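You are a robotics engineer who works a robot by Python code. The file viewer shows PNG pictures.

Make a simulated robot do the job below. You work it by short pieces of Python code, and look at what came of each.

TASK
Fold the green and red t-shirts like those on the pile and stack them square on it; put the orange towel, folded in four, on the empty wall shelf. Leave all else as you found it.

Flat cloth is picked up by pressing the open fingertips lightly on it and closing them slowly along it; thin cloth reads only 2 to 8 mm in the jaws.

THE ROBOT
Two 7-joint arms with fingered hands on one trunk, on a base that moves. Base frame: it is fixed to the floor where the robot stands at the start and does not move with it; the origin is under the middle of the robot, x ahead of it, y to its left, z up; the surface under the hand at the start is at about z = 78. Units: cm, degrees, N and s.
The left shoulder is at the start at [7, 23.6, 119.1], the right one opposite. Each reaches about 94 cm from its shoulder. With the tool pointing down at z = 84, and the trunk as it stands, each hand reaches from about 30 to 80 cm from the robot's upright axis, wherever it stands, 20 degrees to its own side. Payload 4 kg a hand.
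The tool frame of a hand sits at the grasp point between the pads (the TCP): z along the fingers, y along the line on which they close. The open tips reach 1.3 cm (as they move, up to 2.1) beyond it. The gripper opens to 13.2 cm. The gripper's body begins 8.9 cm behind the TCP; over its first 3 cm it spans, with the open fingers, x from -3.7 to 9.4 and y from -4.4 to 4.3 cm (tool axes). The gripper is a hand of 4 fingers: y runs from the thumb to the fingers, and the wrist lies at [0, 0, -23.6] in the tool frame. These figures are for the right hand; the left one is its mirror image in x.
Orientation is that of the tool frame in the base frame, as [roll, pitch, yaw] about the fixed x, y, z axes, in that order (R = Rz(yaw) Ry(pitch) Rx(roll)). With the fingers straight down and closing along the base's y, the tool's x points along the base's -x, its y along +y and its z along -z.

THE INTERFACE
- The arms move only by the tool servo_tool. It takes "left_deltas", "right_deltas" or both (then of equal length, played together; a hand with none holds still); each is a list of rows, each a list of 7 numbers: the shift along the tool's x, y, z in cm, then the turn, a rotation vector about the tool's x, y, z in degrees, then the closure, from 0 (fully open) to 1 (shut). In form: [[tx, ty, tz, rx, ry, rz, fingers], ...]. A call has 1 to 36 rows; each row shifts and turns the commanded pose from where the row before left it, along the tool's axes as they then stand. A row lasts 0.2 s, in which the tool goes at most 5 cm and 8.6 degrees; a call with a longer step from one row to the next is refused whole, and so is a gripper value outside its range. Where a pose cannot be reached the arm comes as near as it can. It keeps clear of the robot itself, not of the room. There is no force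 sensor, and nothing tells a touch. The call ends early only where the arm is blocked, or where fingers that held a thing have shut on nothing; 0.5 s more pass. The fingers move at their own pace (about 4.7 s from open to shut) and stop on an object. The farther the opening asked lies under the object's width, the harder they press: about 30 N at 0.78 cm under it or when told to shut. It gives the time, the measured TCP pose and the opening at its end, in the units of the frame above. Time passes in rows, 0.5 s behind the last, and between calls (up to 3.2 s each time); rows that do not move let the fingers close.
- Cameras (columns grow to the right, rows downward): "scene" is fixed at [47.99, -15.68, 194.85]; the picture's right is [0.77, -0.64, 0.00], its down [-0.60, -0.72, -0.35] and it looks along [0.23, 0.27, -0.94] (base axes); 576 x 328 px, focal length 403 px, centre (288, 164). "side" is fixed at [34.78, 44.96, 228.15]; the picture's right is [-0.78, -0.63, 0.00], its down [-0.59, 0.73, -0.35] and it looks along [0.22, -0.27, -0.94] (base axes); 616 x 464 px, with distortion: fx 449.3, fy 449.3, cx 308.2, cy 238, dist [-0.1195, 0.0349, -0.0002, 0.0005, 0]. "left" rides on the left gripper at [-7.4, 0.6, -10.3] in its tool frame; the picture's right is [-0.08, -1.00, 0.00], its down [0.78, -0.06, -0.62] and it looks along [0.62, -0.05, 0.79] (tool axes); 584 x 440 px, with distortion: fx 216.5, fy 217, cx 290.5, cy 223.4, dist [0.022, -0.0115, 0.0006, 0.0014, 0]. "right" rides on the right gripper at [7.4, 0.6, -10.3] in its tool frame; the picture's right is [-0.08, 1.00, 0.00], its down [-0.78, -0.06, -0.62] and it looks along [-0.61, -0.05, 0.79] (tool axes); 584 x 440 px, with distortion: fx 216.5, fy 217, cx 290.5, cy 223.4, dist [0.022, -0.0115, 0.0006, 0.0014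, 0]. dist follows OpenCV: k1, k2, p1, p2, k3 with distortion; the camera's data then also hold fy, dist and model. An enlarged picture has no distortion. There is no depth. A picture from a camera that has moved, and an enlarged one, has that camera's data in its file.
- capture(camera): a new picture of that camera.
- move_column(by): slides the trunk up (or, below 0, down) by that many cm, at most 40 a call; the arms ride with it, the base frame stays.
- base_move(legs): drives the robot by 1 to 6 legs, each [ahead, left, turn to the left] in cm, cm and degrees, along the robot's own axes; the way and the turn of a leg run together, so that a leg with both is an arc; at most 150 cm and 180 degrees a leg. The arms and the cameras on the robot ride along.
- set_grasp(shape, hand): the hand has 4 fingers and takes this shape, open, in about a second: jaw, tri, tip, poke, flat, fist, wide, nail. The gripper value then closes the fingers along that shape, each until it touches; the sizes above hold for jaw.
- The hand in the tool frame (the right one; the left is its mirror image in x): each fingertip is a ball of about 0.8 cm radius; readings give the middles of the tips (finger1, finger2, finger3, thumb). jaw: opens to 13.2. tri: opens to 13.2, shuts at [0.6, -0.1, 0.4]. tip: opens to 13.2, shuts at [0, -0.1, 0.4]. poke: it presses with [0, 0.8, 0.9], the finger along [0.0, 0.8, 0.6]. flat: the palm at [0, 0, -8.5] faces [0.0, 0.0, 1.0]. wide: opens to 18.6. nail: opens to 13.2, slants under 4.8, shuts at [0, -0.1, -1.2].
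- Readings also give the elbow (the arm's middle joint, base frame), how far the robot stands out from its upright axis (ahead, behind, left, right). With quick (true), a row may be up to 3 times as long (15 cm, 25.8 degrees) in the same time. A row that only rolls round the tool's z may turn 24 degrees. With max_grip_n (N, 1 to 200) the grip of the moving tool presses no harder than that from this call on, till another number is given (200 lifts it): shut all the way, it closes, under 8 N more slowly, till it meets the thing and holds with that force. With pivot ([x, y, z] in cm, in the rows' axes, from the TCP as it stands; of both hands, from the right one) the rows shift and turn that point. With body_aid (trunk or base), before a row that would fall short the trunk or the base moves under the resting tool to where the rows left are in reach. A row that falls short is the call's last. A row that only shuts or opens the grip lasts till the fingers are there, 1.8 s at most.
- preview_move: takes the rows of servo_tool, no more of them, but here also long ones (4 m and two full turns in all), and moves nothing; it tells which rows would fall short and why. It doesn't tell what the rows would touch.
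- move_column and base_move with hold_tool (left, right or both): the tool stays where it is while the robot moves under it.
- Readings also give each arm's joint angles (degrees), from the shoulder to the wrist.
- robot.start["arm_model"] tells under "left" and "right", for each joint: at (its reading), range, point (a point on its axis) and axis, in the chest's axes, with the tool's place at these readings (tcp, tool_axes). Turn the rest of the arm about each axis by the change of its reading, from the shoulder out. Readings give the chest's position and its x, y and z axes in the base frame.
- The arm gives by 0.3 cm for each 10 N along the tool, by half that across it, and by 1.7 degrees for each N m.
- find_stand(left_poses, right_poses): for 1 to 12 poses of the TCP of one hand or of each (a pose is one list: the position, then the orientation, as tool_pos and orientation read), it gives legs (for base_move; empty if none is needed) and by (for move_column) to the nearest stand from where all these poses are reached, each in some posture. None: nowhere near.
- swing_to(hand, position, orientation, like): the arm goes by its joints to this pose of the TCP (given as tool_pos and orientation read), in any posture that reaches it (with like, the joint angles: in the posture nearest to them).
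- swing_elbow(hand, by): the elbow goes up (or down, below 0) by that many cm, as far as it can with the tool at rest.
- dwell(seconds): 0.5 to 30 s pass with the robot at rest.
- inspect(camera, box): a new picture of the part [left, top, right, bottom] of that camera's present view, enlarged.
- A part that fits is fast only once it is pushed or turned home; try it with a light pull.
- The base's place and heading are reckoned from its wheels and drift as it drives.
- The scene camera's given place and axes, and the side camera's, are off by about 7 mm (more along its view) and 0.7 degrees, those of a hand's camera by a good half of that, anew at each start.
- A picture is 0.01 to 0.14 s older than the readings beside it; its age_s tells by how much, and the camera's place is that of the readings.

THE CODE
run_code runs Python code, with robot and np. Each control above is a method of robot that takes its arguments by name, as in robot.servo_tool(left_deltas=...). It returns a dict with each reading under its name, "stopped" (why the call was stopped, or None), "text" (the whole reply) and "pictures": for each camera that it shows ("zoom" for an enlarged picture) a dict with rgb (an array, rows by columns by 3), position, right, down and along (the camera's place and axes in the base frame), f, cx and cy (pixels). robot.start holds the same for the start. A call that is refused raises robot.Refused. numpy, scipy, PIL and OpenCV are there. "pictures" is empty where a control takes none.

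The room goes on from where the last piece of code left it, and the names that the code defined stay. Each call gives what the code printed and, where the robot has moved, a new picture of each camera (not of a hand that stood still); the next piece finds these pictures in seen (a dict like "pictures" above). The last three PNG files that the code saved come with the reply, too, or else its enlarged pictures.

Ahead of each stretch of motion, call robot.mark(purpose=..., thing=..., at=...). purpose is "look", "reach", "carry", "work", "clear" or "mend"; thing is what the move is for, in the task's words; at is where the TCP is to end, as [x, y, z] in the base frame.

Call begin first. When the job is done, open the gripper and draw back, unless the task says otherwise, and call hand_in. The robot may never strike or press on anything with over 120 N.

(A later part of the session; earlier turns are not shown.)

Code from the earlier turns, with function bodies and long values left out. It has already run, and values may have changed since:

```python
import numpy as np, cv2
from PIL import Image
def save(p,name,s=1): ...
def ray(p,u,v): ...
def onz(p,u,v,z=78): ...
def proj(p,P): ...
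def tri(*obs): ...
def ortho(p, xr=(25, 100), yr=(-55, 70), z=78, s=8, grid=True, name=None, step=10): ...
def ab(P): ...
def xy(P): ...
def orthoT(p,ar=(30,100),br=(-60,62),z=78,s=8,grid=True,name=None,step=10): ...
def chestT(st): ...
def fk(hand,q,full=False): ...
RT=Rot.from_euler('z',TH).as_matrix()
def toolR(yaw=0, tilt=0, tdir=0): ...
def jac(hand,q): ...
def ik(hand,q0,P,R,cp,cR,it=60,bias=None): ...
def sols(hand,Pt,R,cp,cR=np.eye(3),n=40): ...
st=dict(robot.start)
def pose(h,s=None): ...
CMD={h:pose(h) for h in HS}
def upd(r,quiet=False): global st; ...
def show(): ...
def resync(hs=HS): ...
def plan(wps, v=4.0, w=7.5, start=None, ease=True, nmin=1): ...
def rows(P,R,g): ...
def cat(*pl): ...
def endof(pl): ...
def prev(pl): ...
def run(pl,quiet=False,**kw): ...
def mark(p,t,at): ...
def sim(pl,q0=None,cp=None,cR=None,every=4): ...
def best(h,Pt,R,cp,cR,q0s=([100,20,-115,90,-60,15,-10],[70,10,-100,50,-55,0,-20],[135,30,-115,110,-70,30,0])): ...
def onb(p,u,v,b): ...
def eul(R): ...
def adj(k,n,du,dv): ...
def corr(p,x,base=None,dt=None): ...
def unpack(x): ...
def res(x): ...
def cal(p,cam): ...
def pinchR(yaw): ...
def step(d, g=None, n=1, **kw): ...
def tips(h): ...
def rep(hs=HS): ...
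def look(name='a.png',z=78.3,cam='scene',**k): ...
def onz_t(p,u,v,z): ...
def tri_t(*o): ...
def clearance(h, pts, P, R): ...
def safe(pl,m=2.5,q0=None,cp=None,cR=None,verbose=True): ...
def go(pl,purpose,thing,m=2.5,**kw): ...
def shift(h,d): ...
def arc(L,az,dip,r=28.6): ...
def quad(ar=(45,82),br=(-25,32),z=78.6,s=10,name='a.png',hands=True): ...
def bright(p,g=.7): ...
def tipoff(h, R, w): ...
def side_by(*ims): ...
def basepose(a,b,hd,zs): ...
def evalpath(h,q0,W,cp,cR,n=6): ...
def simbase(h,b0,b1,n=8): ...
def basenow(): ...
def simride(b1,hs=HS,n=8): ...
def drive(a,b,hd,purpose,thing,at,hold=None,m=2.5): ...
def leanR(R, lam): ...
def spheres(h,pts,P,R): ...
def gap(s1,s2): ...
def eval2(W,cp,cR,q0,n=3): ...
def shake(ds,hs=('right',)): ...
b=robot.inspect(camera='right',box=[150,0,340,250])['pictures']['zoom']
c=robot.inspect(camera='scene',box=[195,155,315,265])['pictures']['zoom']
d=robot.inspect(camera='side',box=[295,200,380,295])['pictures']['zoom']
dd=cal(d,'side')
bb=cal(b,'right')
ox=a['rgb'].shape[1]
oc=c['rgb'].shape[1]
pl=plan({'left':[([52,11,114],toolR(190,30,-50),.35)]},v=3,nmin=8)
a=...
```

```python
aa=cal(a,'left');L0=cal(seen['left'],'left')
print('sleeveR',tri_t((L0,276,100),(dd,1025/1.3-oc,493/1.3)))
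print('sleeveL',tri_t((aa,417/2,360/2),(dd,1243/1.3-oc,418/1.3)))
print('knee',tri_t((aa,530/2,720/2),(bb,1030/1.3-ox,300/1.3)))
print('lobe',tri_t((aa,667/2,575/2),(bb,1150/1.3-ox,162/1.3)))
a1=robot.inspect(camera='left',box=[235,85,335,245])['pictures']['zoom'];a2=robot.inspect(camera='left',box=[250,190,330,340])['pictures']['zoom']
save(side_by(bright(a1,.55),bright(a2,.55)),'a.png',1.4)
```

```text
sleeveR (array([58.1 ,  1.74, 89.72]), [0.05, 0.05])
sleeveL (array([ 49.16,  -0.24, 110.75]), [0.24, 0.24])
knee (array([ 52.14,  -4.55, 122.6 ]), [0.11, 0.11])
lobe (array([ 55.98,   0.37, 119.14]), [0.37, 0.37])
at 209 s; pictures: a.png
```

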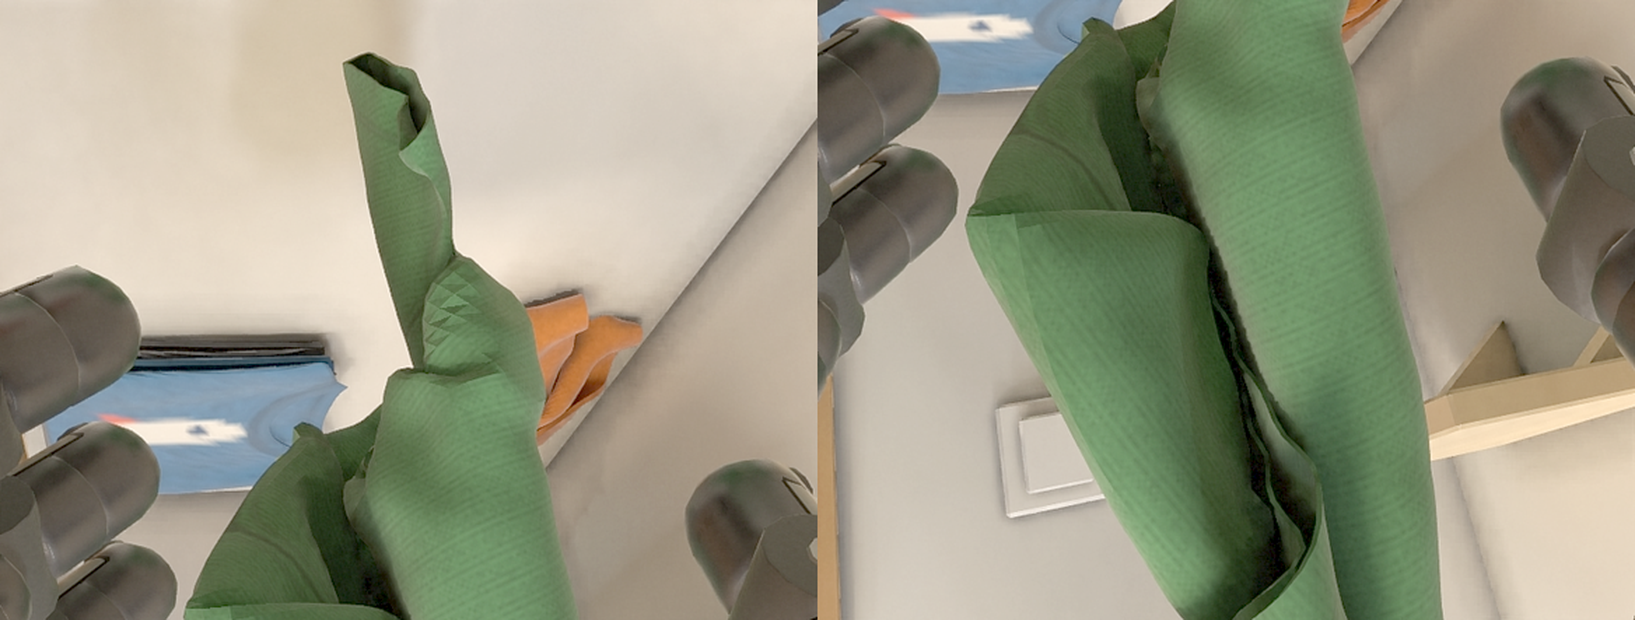

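```python
Rg=toolR(185,42,-70);zg=(RT.T@Rg)[:,2];Pg=np.array([58.4,.3,92.6])
pl=plan({'left':[([55,11,103],Rg,.5),(Pg-6*zg,Rg,.55)]},v=3)
if go(pl,'mend','green t-shirt'):
    a=robot.inspect(camera='left',box=[170,100,400,340])['pictures']['zoom'];d=robot.inspect(camera='side',box=[295,240,355,300])['pictures']['zoom']
    save(side_by(bright(a),bright(d)),'a.png',1.3)
    print(proj(cal(a,'left'),xy(Pg))*1.3,proj(cal(d,'side'),xy(Pg))*1.3,a['rgb'].shape)
```

```text
left least room 4.6 leftwall row 4 ikerr 0.0 elbow b 45..52 end q [  77.   37. -120.  102.  -12.   -7.  -33.] el [ 42.  45. 137.]
8 rows: every row is in reach
left P [56.85  4.02 97.16] cmd [57.03  4.07 97.06] z [ 0.23 -0.63 -0.74] y [-0.97 -0.15 -0.18] w 5.8 q [  77.   38. -120.  103.  -12.   -9.  -33.] el [ 41.  45. 137.]
right P [ 56.64  -5.06 132.13] cmd [ 57.  -5. 132.] z [ 0.31  0.   -0.95] y [0.86 0.42 0.28] w 0.05 q [ 132.   24. -107.  118.  -73.   15.  157.] el [ 38. -32. 166.]
t 210.9 chest [5.9, 4.42, 145.16] base [5.39, 4.05, 11.8] out [57.0, 29.0, 51.0, 42.0]
[395.45 167.22] [344.26 313.94] (443, 584, 3)
at 211 s; pictures: scene, left, side, a.png
```

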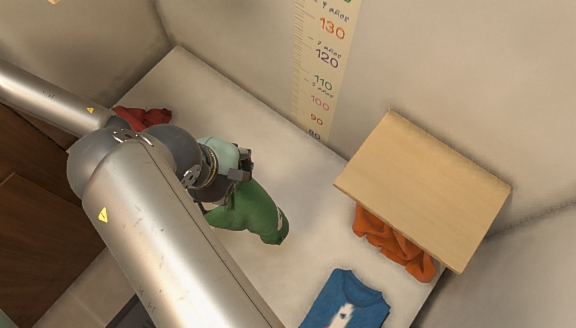

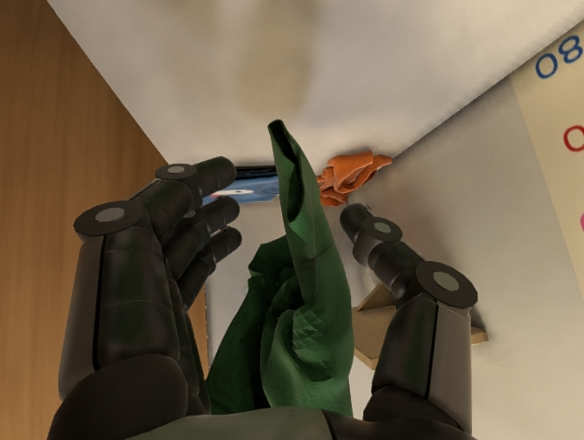

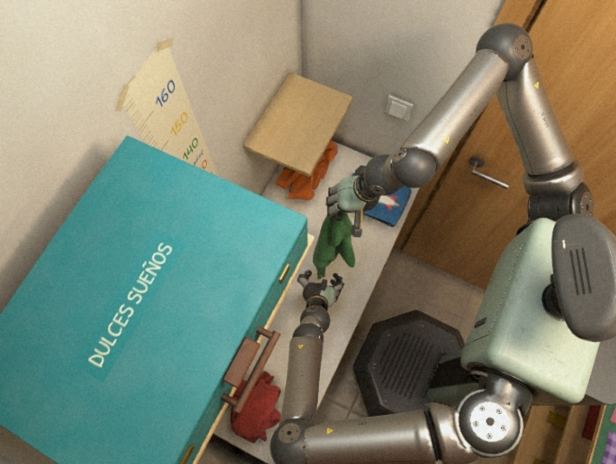

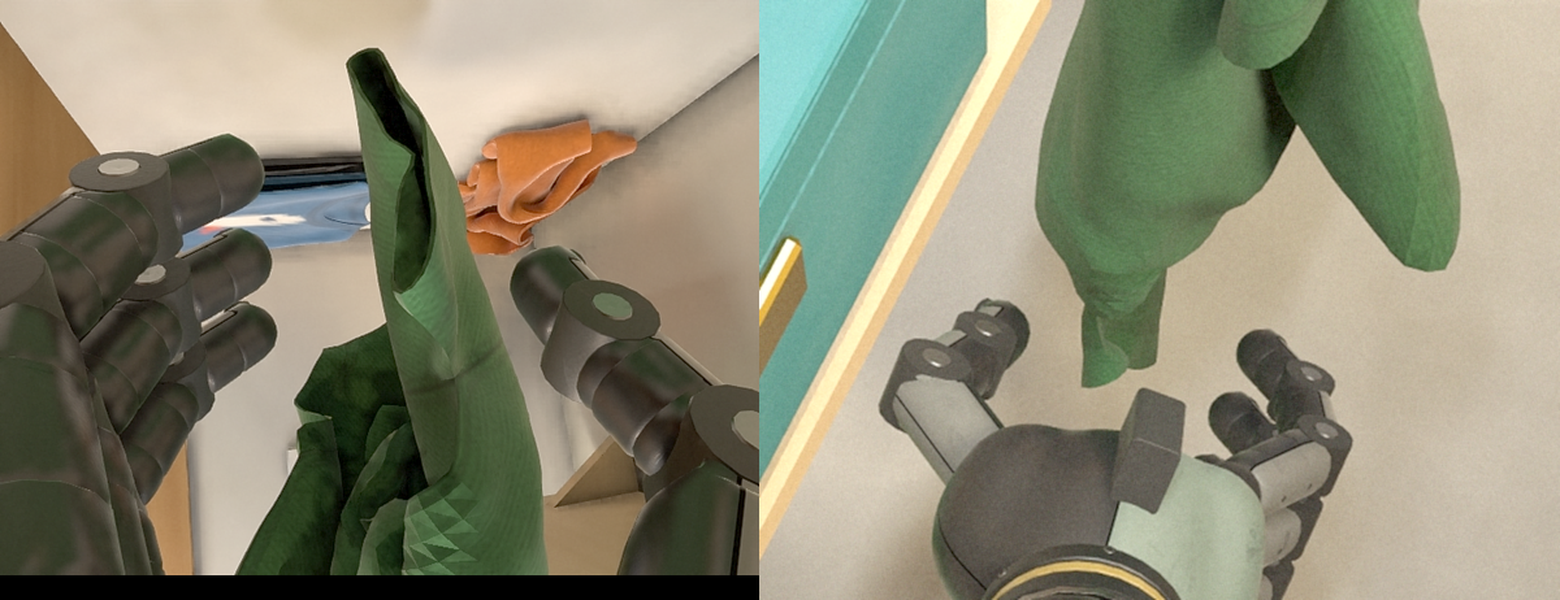

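```python
pl=plan({'left':[(Pg+[0,-.3,0],Rg,.58)]},v=2)
if go(pl,'mend','green t-shirt',quiet=True):
    step({'left':[0,0,0]},g=1.0,n=8,max_grip_n=12);print(st['left_fingertips'],st['left_grip_width'])
    pl=plan({'left':[([58,9,98],toolR(185,30,-65)),([58,19,110],toolR(182,15,-40)),([58,24,117],toolR(180,12,0))],
             'right':[([57,-8,129],),([57,-13,122],),([57,-16,117],)]},v=3)
    print(np.linalg.norm(pl['left'][0]-pl['right'][0],axis=1))
    if go(pl,'mend','green t-shirt'):
        print(st['left_fingertips'])
        c=robot.inspect(camera='scene',box=[130,110,330,280])['pictures']['zoom'];d=robot.inspect(camera='side',box=[270,190,400,350])['pictures']['zoom']
        save(side_by(bright(c),bright(d)),'a.png',1.3)
```

```text
left least room 12.0 leftwall row 1 ikerr 0.0 elbow b 40..45 end q [  71.   28. -119.   91.  -10.   -7.  -33.] el [ 43.  40. 133.]
5 rows: every row is in reach
[[-2.3, 0.97, 0.29], [0.03, 1.06, 0.41], [2.35, 1.01, 0.19], [0.07, -0.7, 0.04]] 1.13
[39.74 39.06 37.76 36.56 35.5  34.53 33.69 33.15 33.09 33.64 34.82 36.53 38.74 40.01]
left least room 3.9 handle row 13 ikerr 0.0 elbow b 41..48 end q [ 117.   43. -120.  118.  -67.    0.  -17.] el [ 39.  48. 156.]
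right least room 8.4 rightwall row 13 ikerr 0.0 elbow b -41..-32 end q [ 118.   39. -122.  124.  -64.   -7.  146.] el [ 39. -41. 157.]
13 rows: every row is in reach
left P [ 57.85  23.95 117.06] cmd [ 58.  24. 117.] z [ 0.2   0.   -0.98] y [-0.98 -0.   -0.2 ] w 0.0 q [ 118.   42. -121.  119.  -67.    1.  -16.] el [ 38.  48. 157.]
right P [ 56.85 -16.02 117.01] cmd [ 57. -16. 117.] z [ 0.31  0.   -0.95] y [0.86 0.42 0.28] w 0.05 q [ 119.   40. -122.  126.  -64.   -7.  146.] el [ 38. -41. 157.]
t 221.4 chest [5.92, 4.44, 145.02] base [5.39, 4.05, 11.8] out [56.0, 29.0, 53.0, 52.0]
[[-2.34, 0.24, 0.32], [-0.02, 1.23, 0.63], [2.25, 0.31, 0.32], [0.02, -0.49, 0.15]]
at 222 s; pictures: scene, right, left, side, a.png
```

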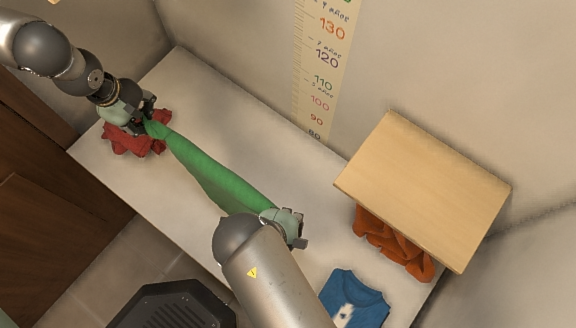

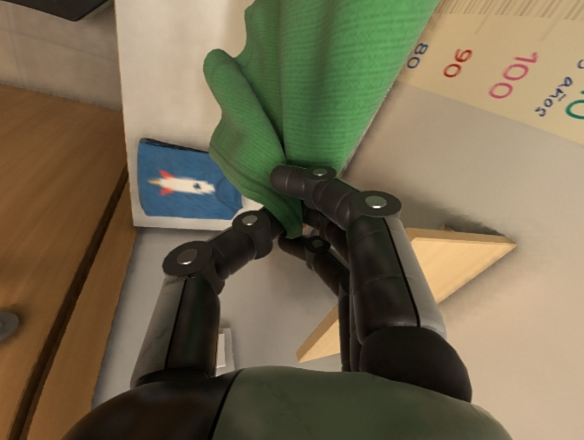

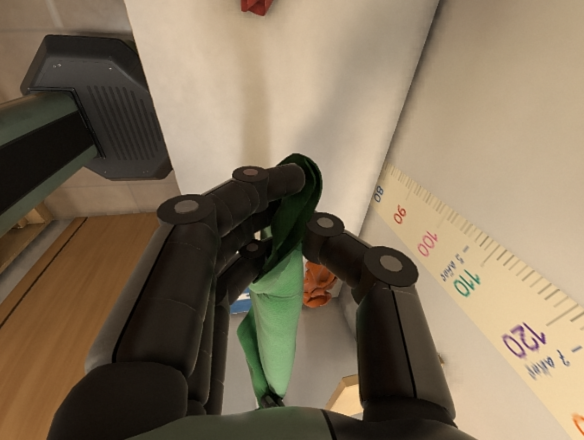

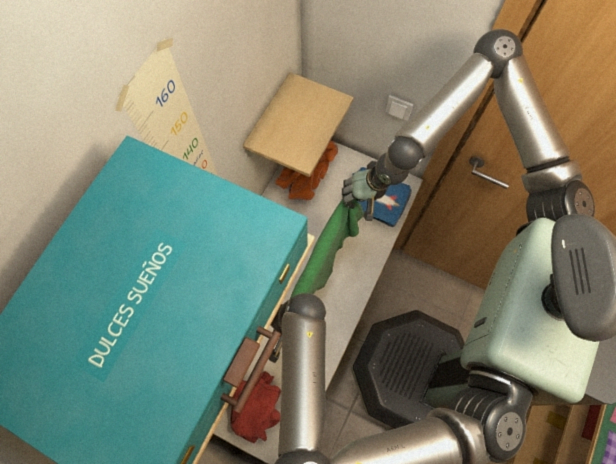

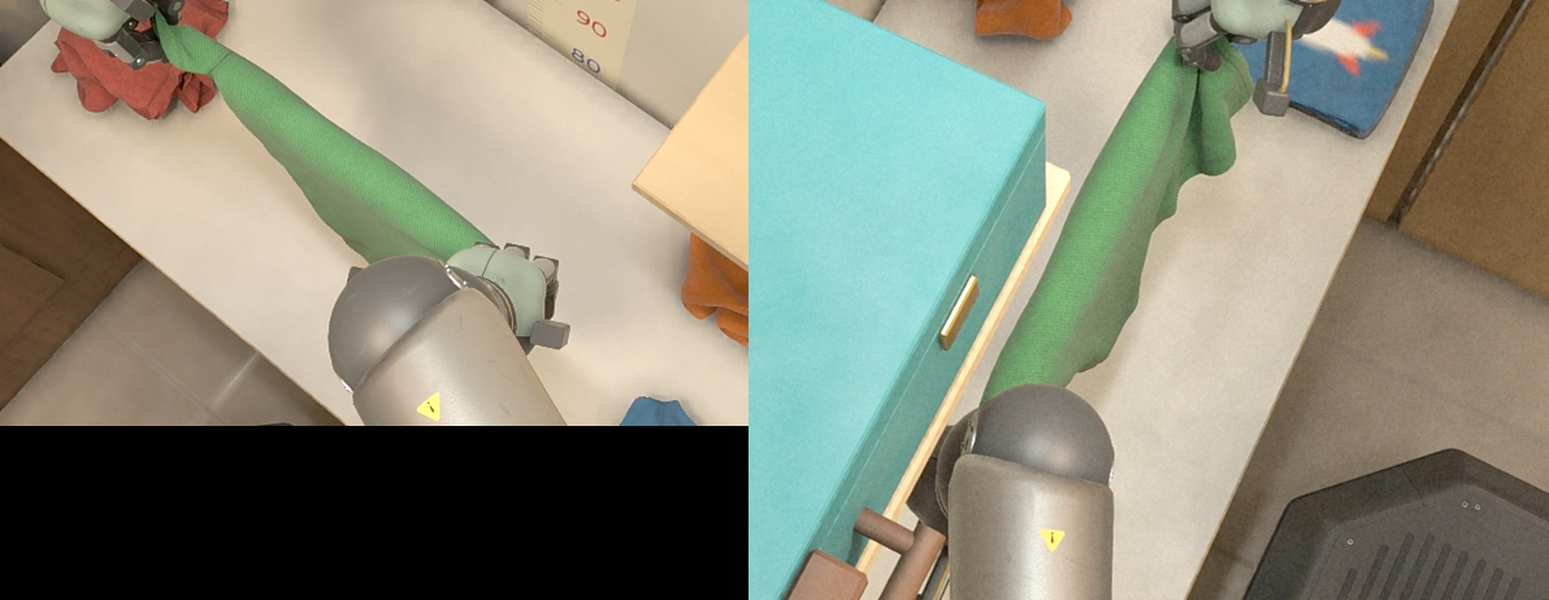

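```python
a=robot.inspect(camera='left',box=[205,250,335,420])['pictures']['zoom'];b=robot.inspect(camera='right',box=[180,0,440,220])['pictures']['zoom']
d=robot.inspect(camera='side',box=[300,205,375,300])['pictures']['zoom'];c=robot.inspect(camera='scene',box=[175,150,265,225])['pictures']['zoom']
save(side_by(bright(a),bright(b)),'a.png',1.3);save(side_by(bright(c),bright(d)),'b.png',1.3)
```

```text
at 222 s; pictures: a.png, b.png
```

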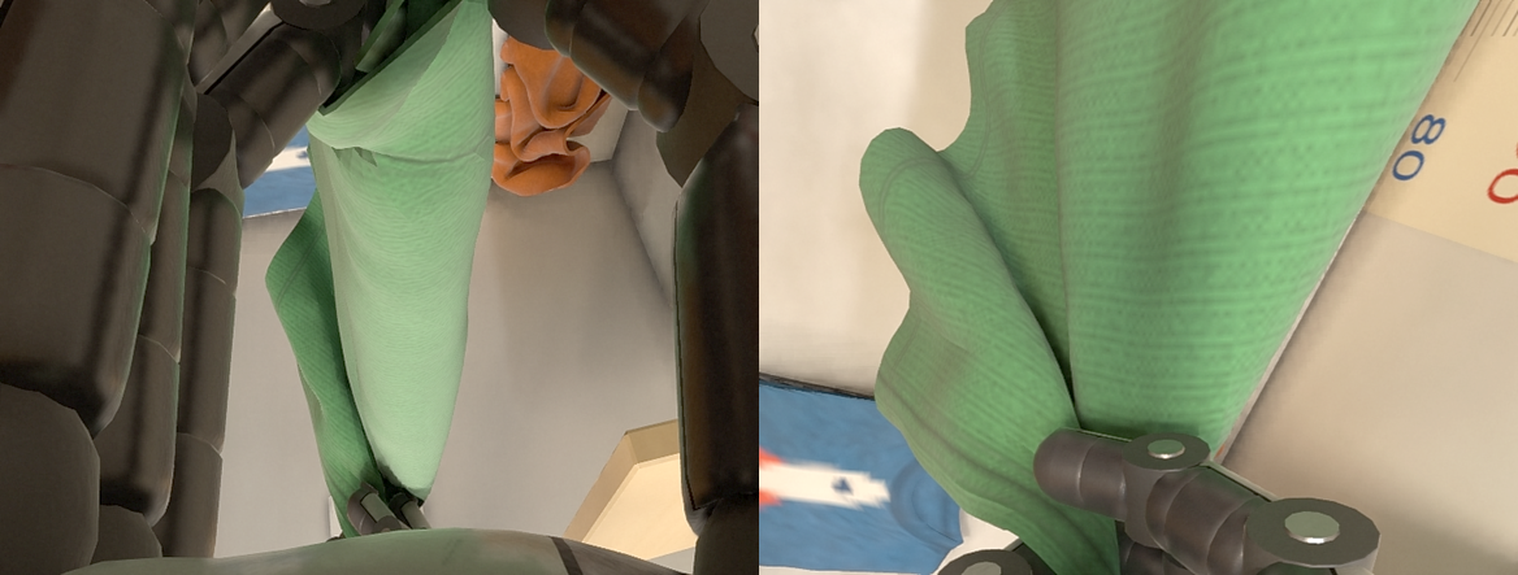

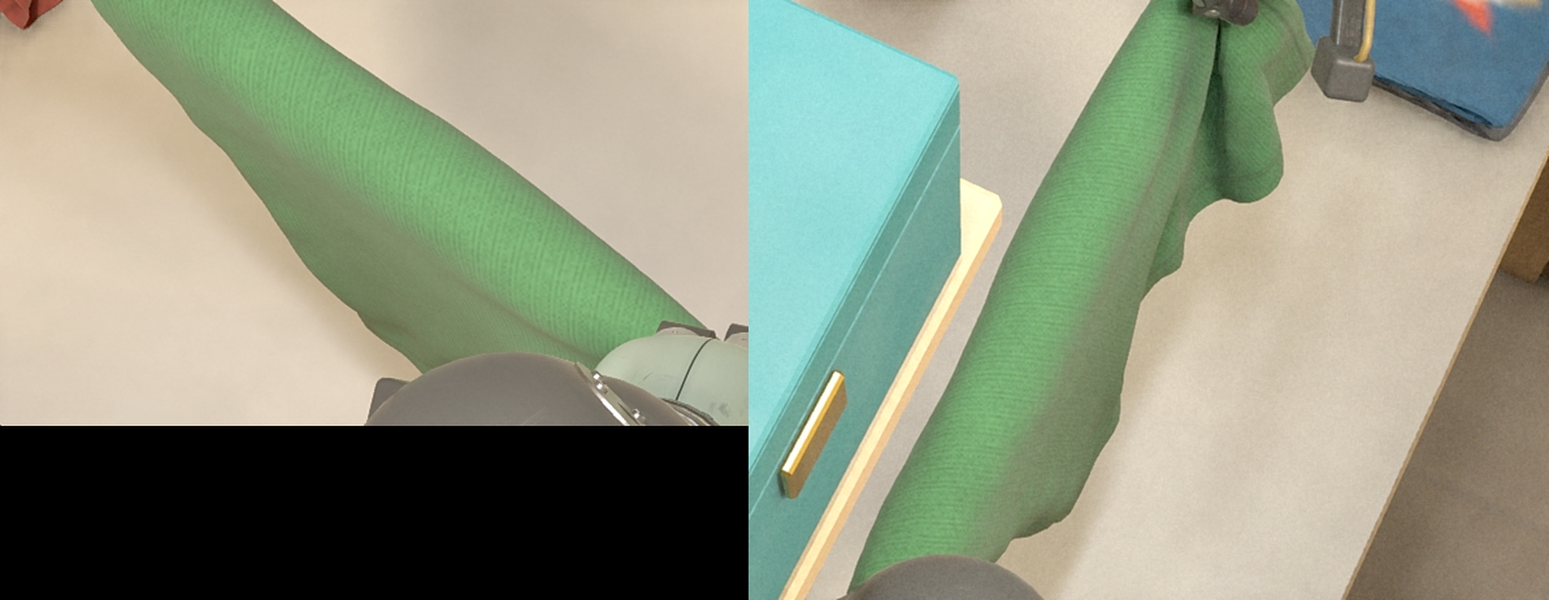

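```python
pl=plan({'left':[([53,23,110],),([47,22,103],),([49,22,96],),([57,22,88],),([63,22,83],toolR(180,20))],
         'right':[([53,-15,110],),([48,-14,103],),([50,-14,96],),([57,-14,89],),([61,-14,85],toolR(35,15))]},v=3)
if go(pl,'mend','green t-shirt'):
    Z=quad((36,84),(-22,32),z=79,s=11)
```

```text
left least room 4.4 handle row 1 ikerr 0.0 elbow b 38..48 end q [  75.   24. -133.   80.  -29.  -22.  -34.] el [ 45.  38. 135.]
right least room 8.6 rightwall row 1 ikerr 0.0 elbow b -41..-31 end q [  80.   20. -136.   83.  -34.  -17.  118.] el [ 46. -31. 137.]
16 rows: every row is in reach
left P [62.84 22.02 83.06] cmd [63. 22. 83.] z [ 0.34 -0.   -0.94] y [-0.94 -0.   -0.34] w 0.0 q [  70.   28. -123.   80.  -32.  -26.  -41.] el [ 43.  41. 133.]
right P [ 60.86 -14.02  85.09] cmd [ 61. -14.  85.] z [ 0.26  0.   -0.97] y [0.79 0.57 0.21] w 0.05 q [  75.   26. -125.   83.  -39.  -22.  111.] el [ 44. -33. 135.]
t 226.0 chest [6.0, 4.4, 145.09] base [5.39, 4.06, 11.8] out [60.0, 29.0, 46.0, 44.0]
at 226 s; pictures: scene, right, left, side, a.png
```

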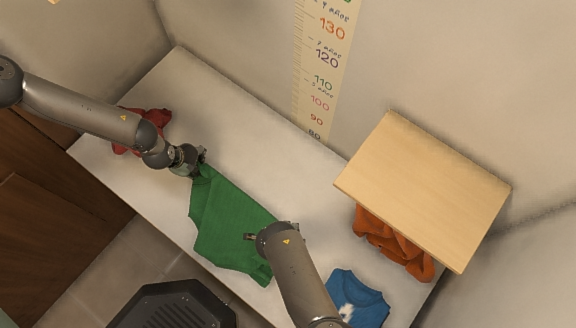

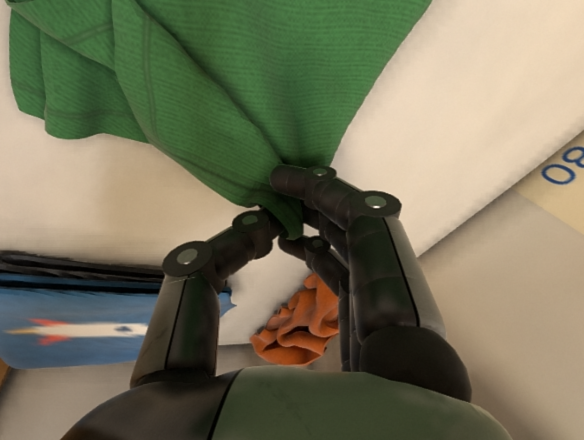

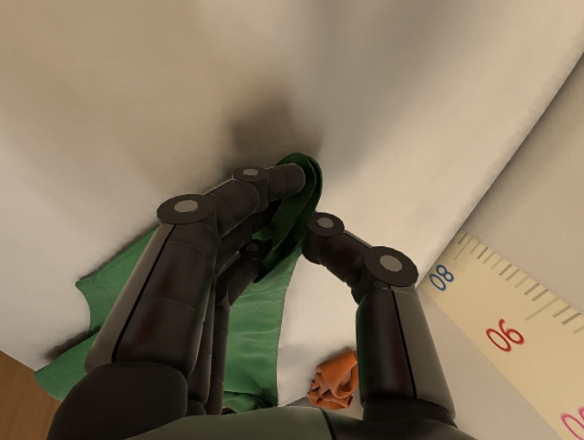

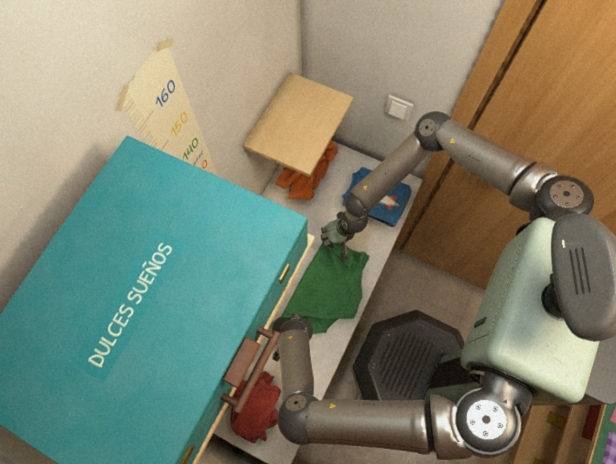

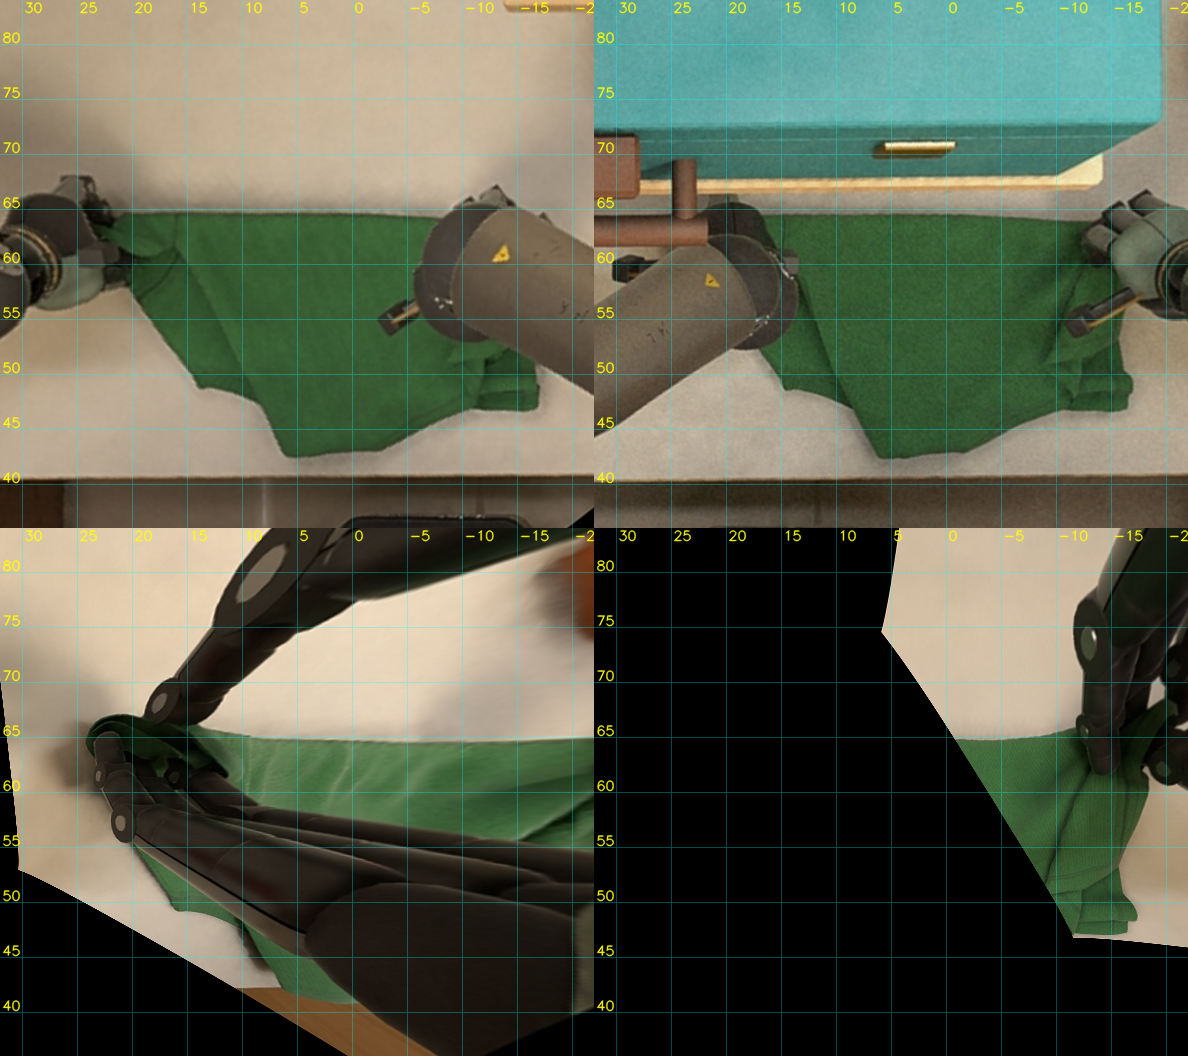

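```python
c=robot.inspect(camera='scene',box=[180,205,280,295])['pictures']['zoom'];d=robot.inspect(camera='side',box=[315,245,380,340])['pictures']['zoom']
i1=orthoT(cal(c,'scene'),(39,60),(-18,18),z=79.3,s=28,step=5);i2=orthoT(cal(d,'side'),(39,60),(-18,18),z=79.3,s=28,step=5)
save(bright({'rgb':np.vstack([i1,i2])},.6),'a.png')
a=robot.inspect(camera='left',box=[20,260,140,420])['pictures']['zoom'];save(bright(a),'b.png',1.3)
```

```text
at 226 s; pictures: a.png, b.png
```

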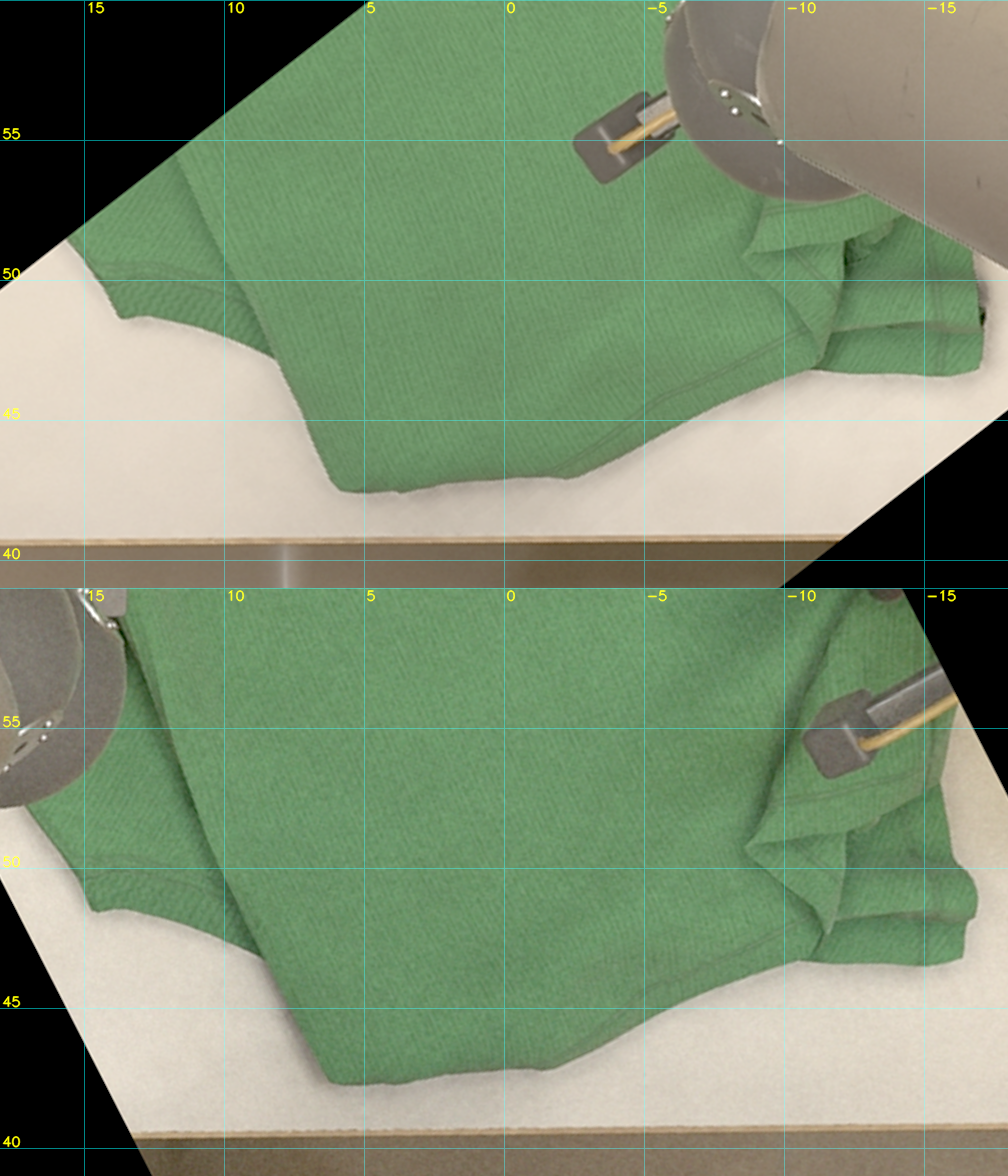

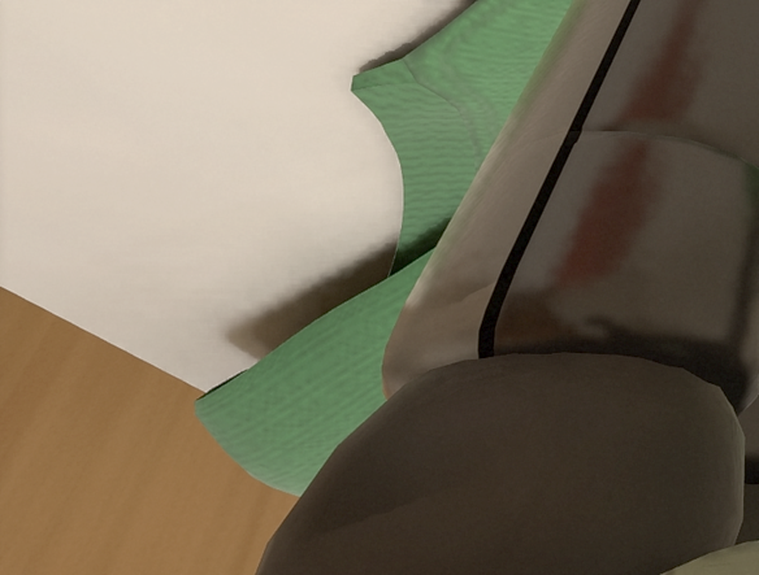

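```python
import inspect as _i
show()
ps={c:cal(robot.capture(camera=c)['pictures'][c],c) for c in ('scene','side','left','right')}
save(ps['side'],'s1.png',2); save(ps['scene'],'s2.png',2)
Image.fromarray(np.hstack([ps['left']['rgb'],ps['right']['rgb']])).save('s3.png')
```

```text
left P [62.84 22.02 83.06] cmd [63. 22. 83.] z [ 0.34 -0.   -0.94] y [-0.94 -0.   -0.34] w 0.0 q [  70.   28. -123.   80.  -32.  -26.  -41.] el [ 43.  41. 133.]
right P [ 60.86 -14.02  85.09] cmd [ 61. -14.  85.] z [ 0.26  0.   -0.97] y [0.79 0.57 0.21] w 0.05 q [  75.   26. -125.   83.  -39.  -22.  111.] el [ 44. -33. 135.]
t 226.0 chest [6.0, 4.4, 145.09] base [5.39, 4.06, 11.8] out [60.0, 29.0, 46.0, 44.0]
at 226 s; pictures: s1.png, s2.png, s3.png
```

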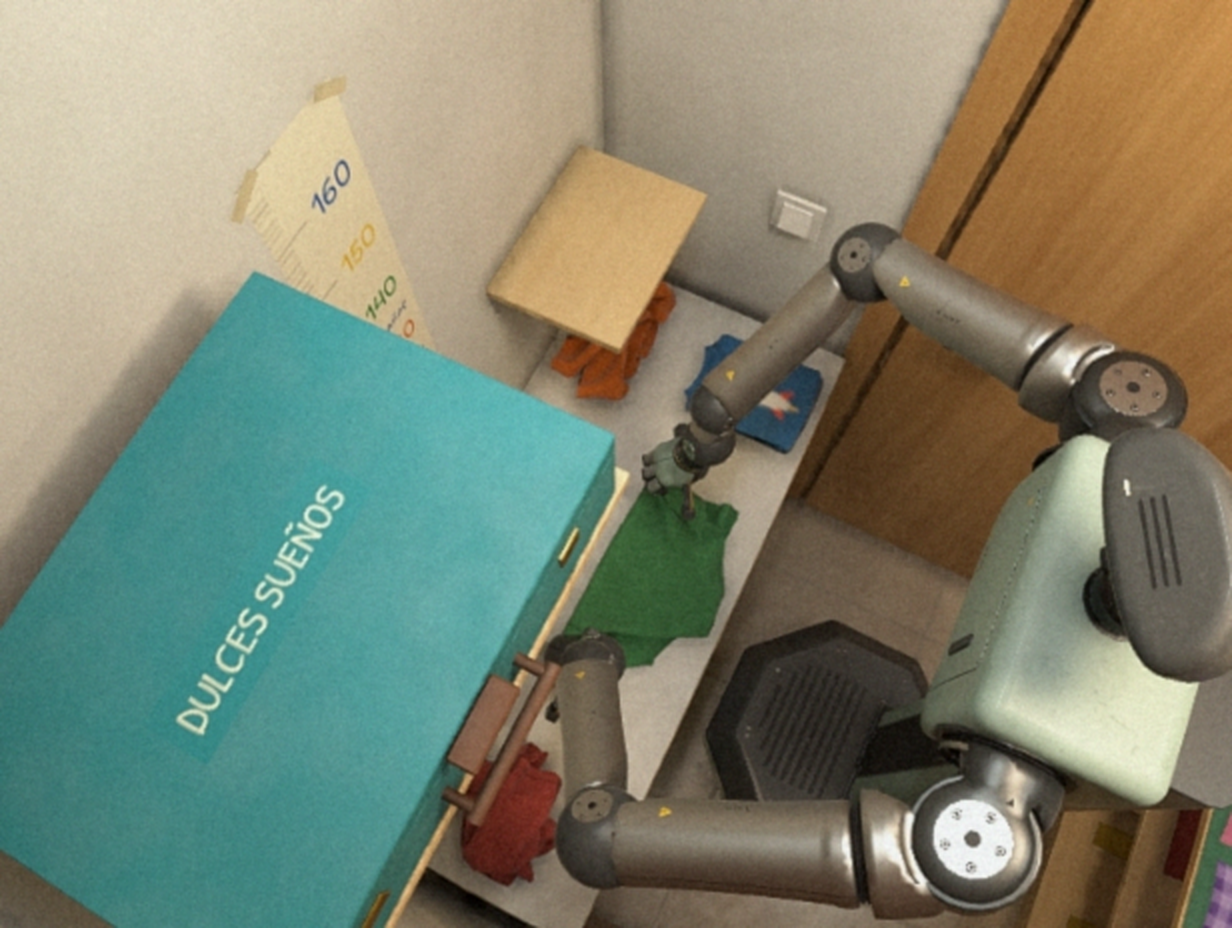

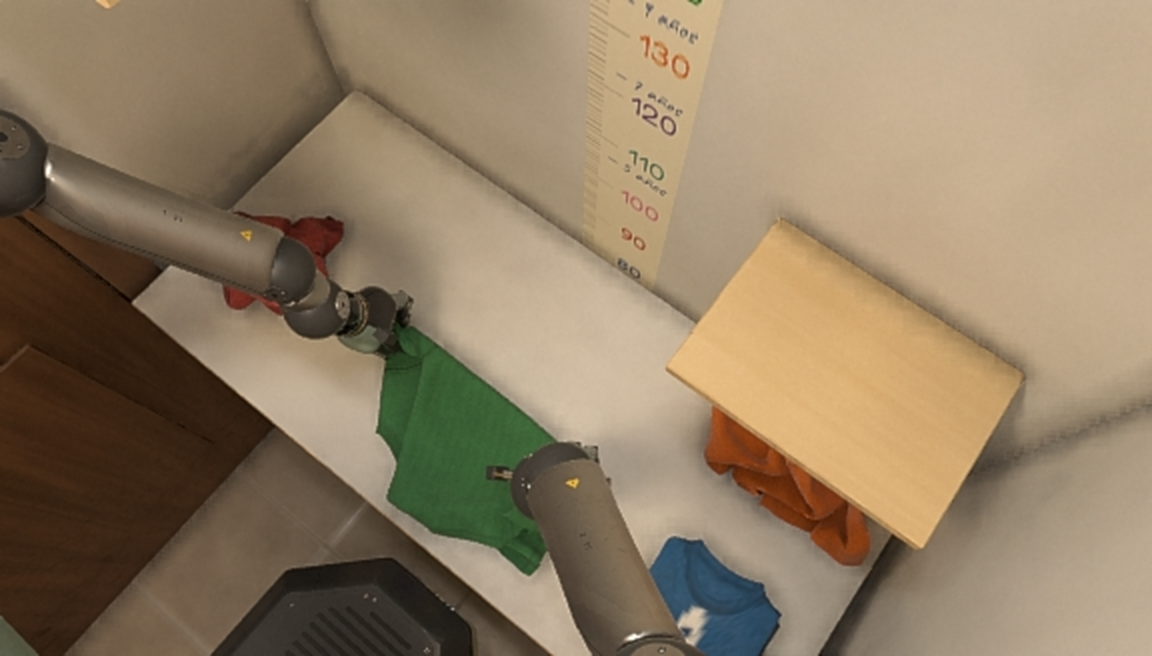

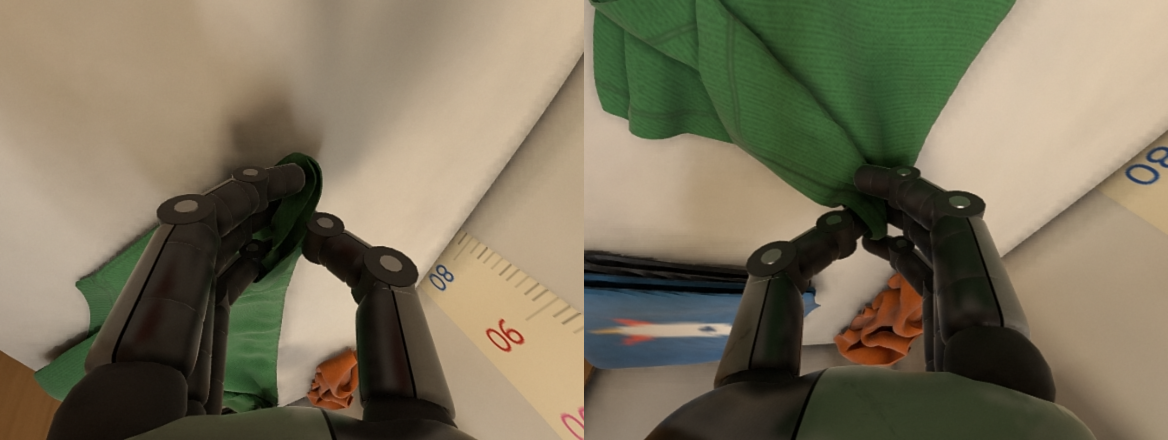

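```python
Z=quad(ar=(36,70),br=(-22,28),z=79,s=16,hands=False)
save(Z['scene'],'s1.png',1.5);save(Z['side'],'s2.png',1.5)
```

```text
at 226 s; pictures: a.png, s1.png, s2.png
```

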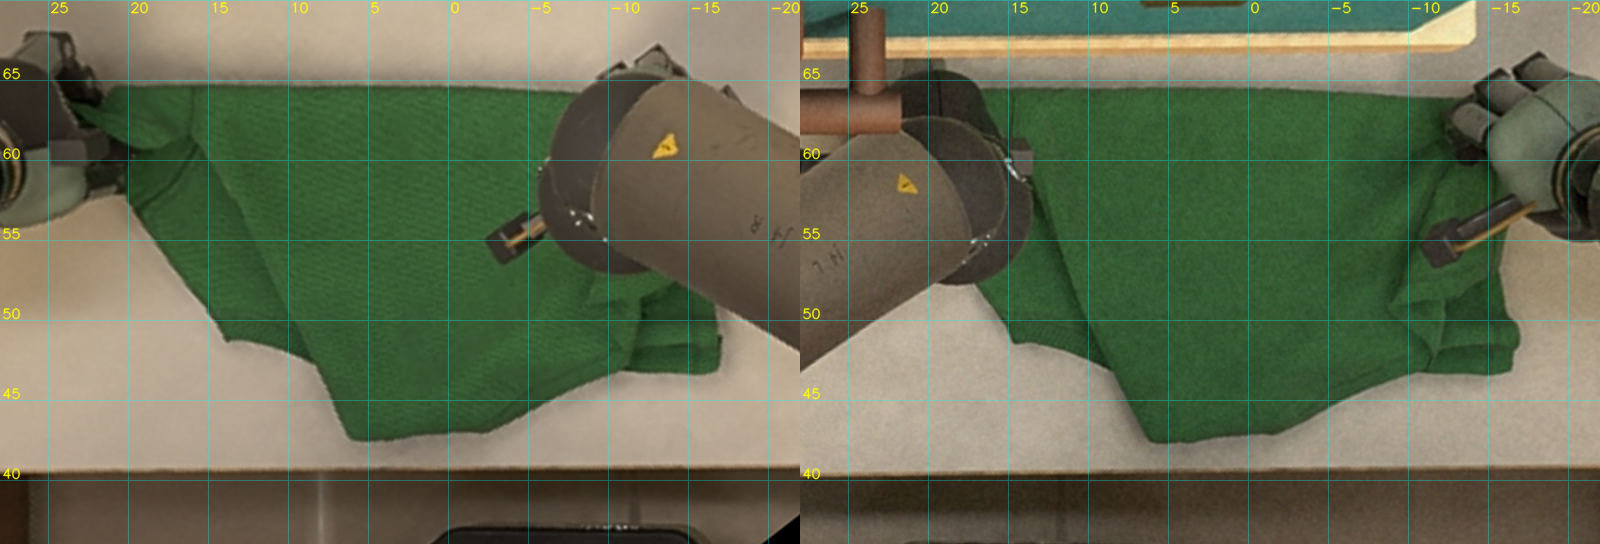

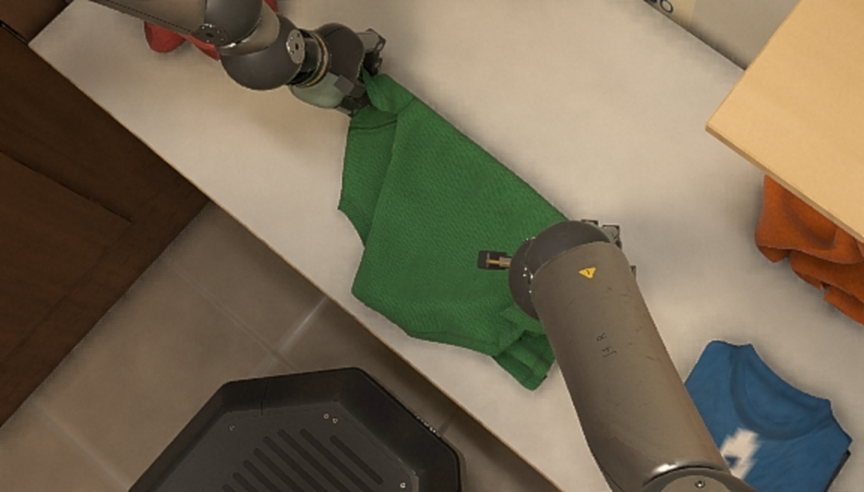

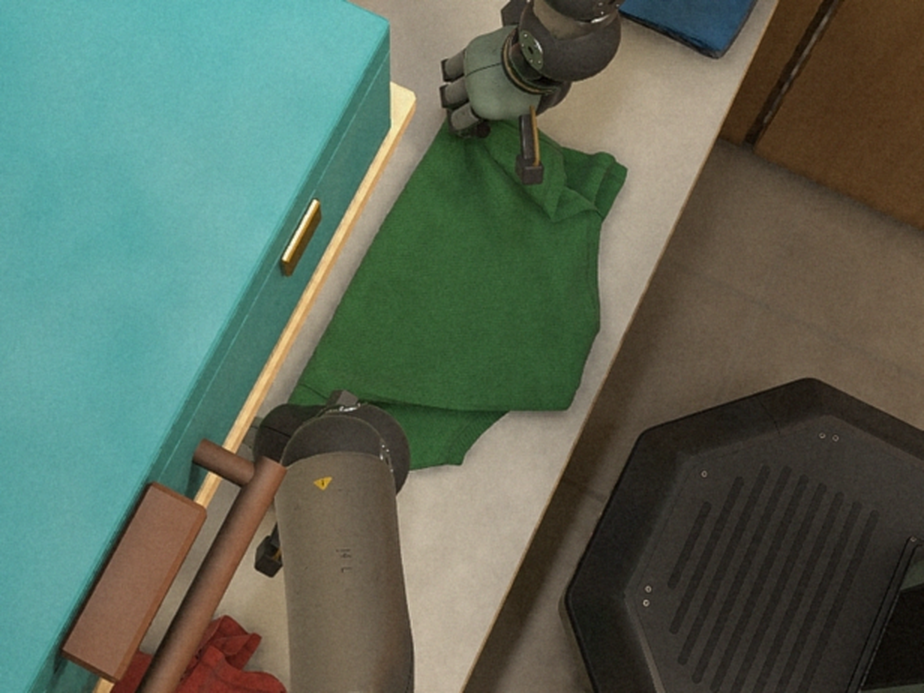

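```python
G=lambda w:1-w/13.2
pl=plan({'left':[((63,23,83.5),None,G(2.2))]},nmin=4,ease=False)
pl2=plan({'left':[((61,25,88),toolR(180,15),G(3.5)),((50,14,88.5),toolR(180,4),G(4)),((43.6,5.6,83.5),pinchR(180),G(4))]},start=endof(pl))
pl=cat(pl,pl2)
r=go(pl,'reach','green t-shirt')
p=cal(robot.capture(camera='left')['pictures']['left'],'left');save(p,'s1.png',2)
Z=quad(ar=(36,60),br=(-10,20),z=79,s=22)
```

```text
left least room 8.1 table row 1 ikerr 0.0 elbow b 30..44 end q [  66.   10. -117.   87.  -58.  -20.  -13.] el [ 45.  30. 130.]
14 rows: every row is in reach
left P [43.39  5.51 83.54] cmd [43.6  5.6 83.5] z [-0.03  0.   -1.  ] y [-1.    0.    0.03] w 3.91 q [  65.   11. -116.   88.  -58.  -21.  -13.] el [ 44.  30. 129.]
right P [ 60.87 -14.04  85.12] cmd [ 61. -14.  85.] z [ 0.26  0.   -0.97] y [0.79 0.57 0.21] w 0.05 q [  75.   26. -125.   83.  -39.  -22.  111.] el [ 44. -33. 135.]
t 229.8 chest [5.96, 4.35, 145.07] base [5.39, 4.06, 11.8] out [60.0, 29.0, 35.0, 45.0]
at 230 s; pictures: scene, left, side, s1.png, a.png
```

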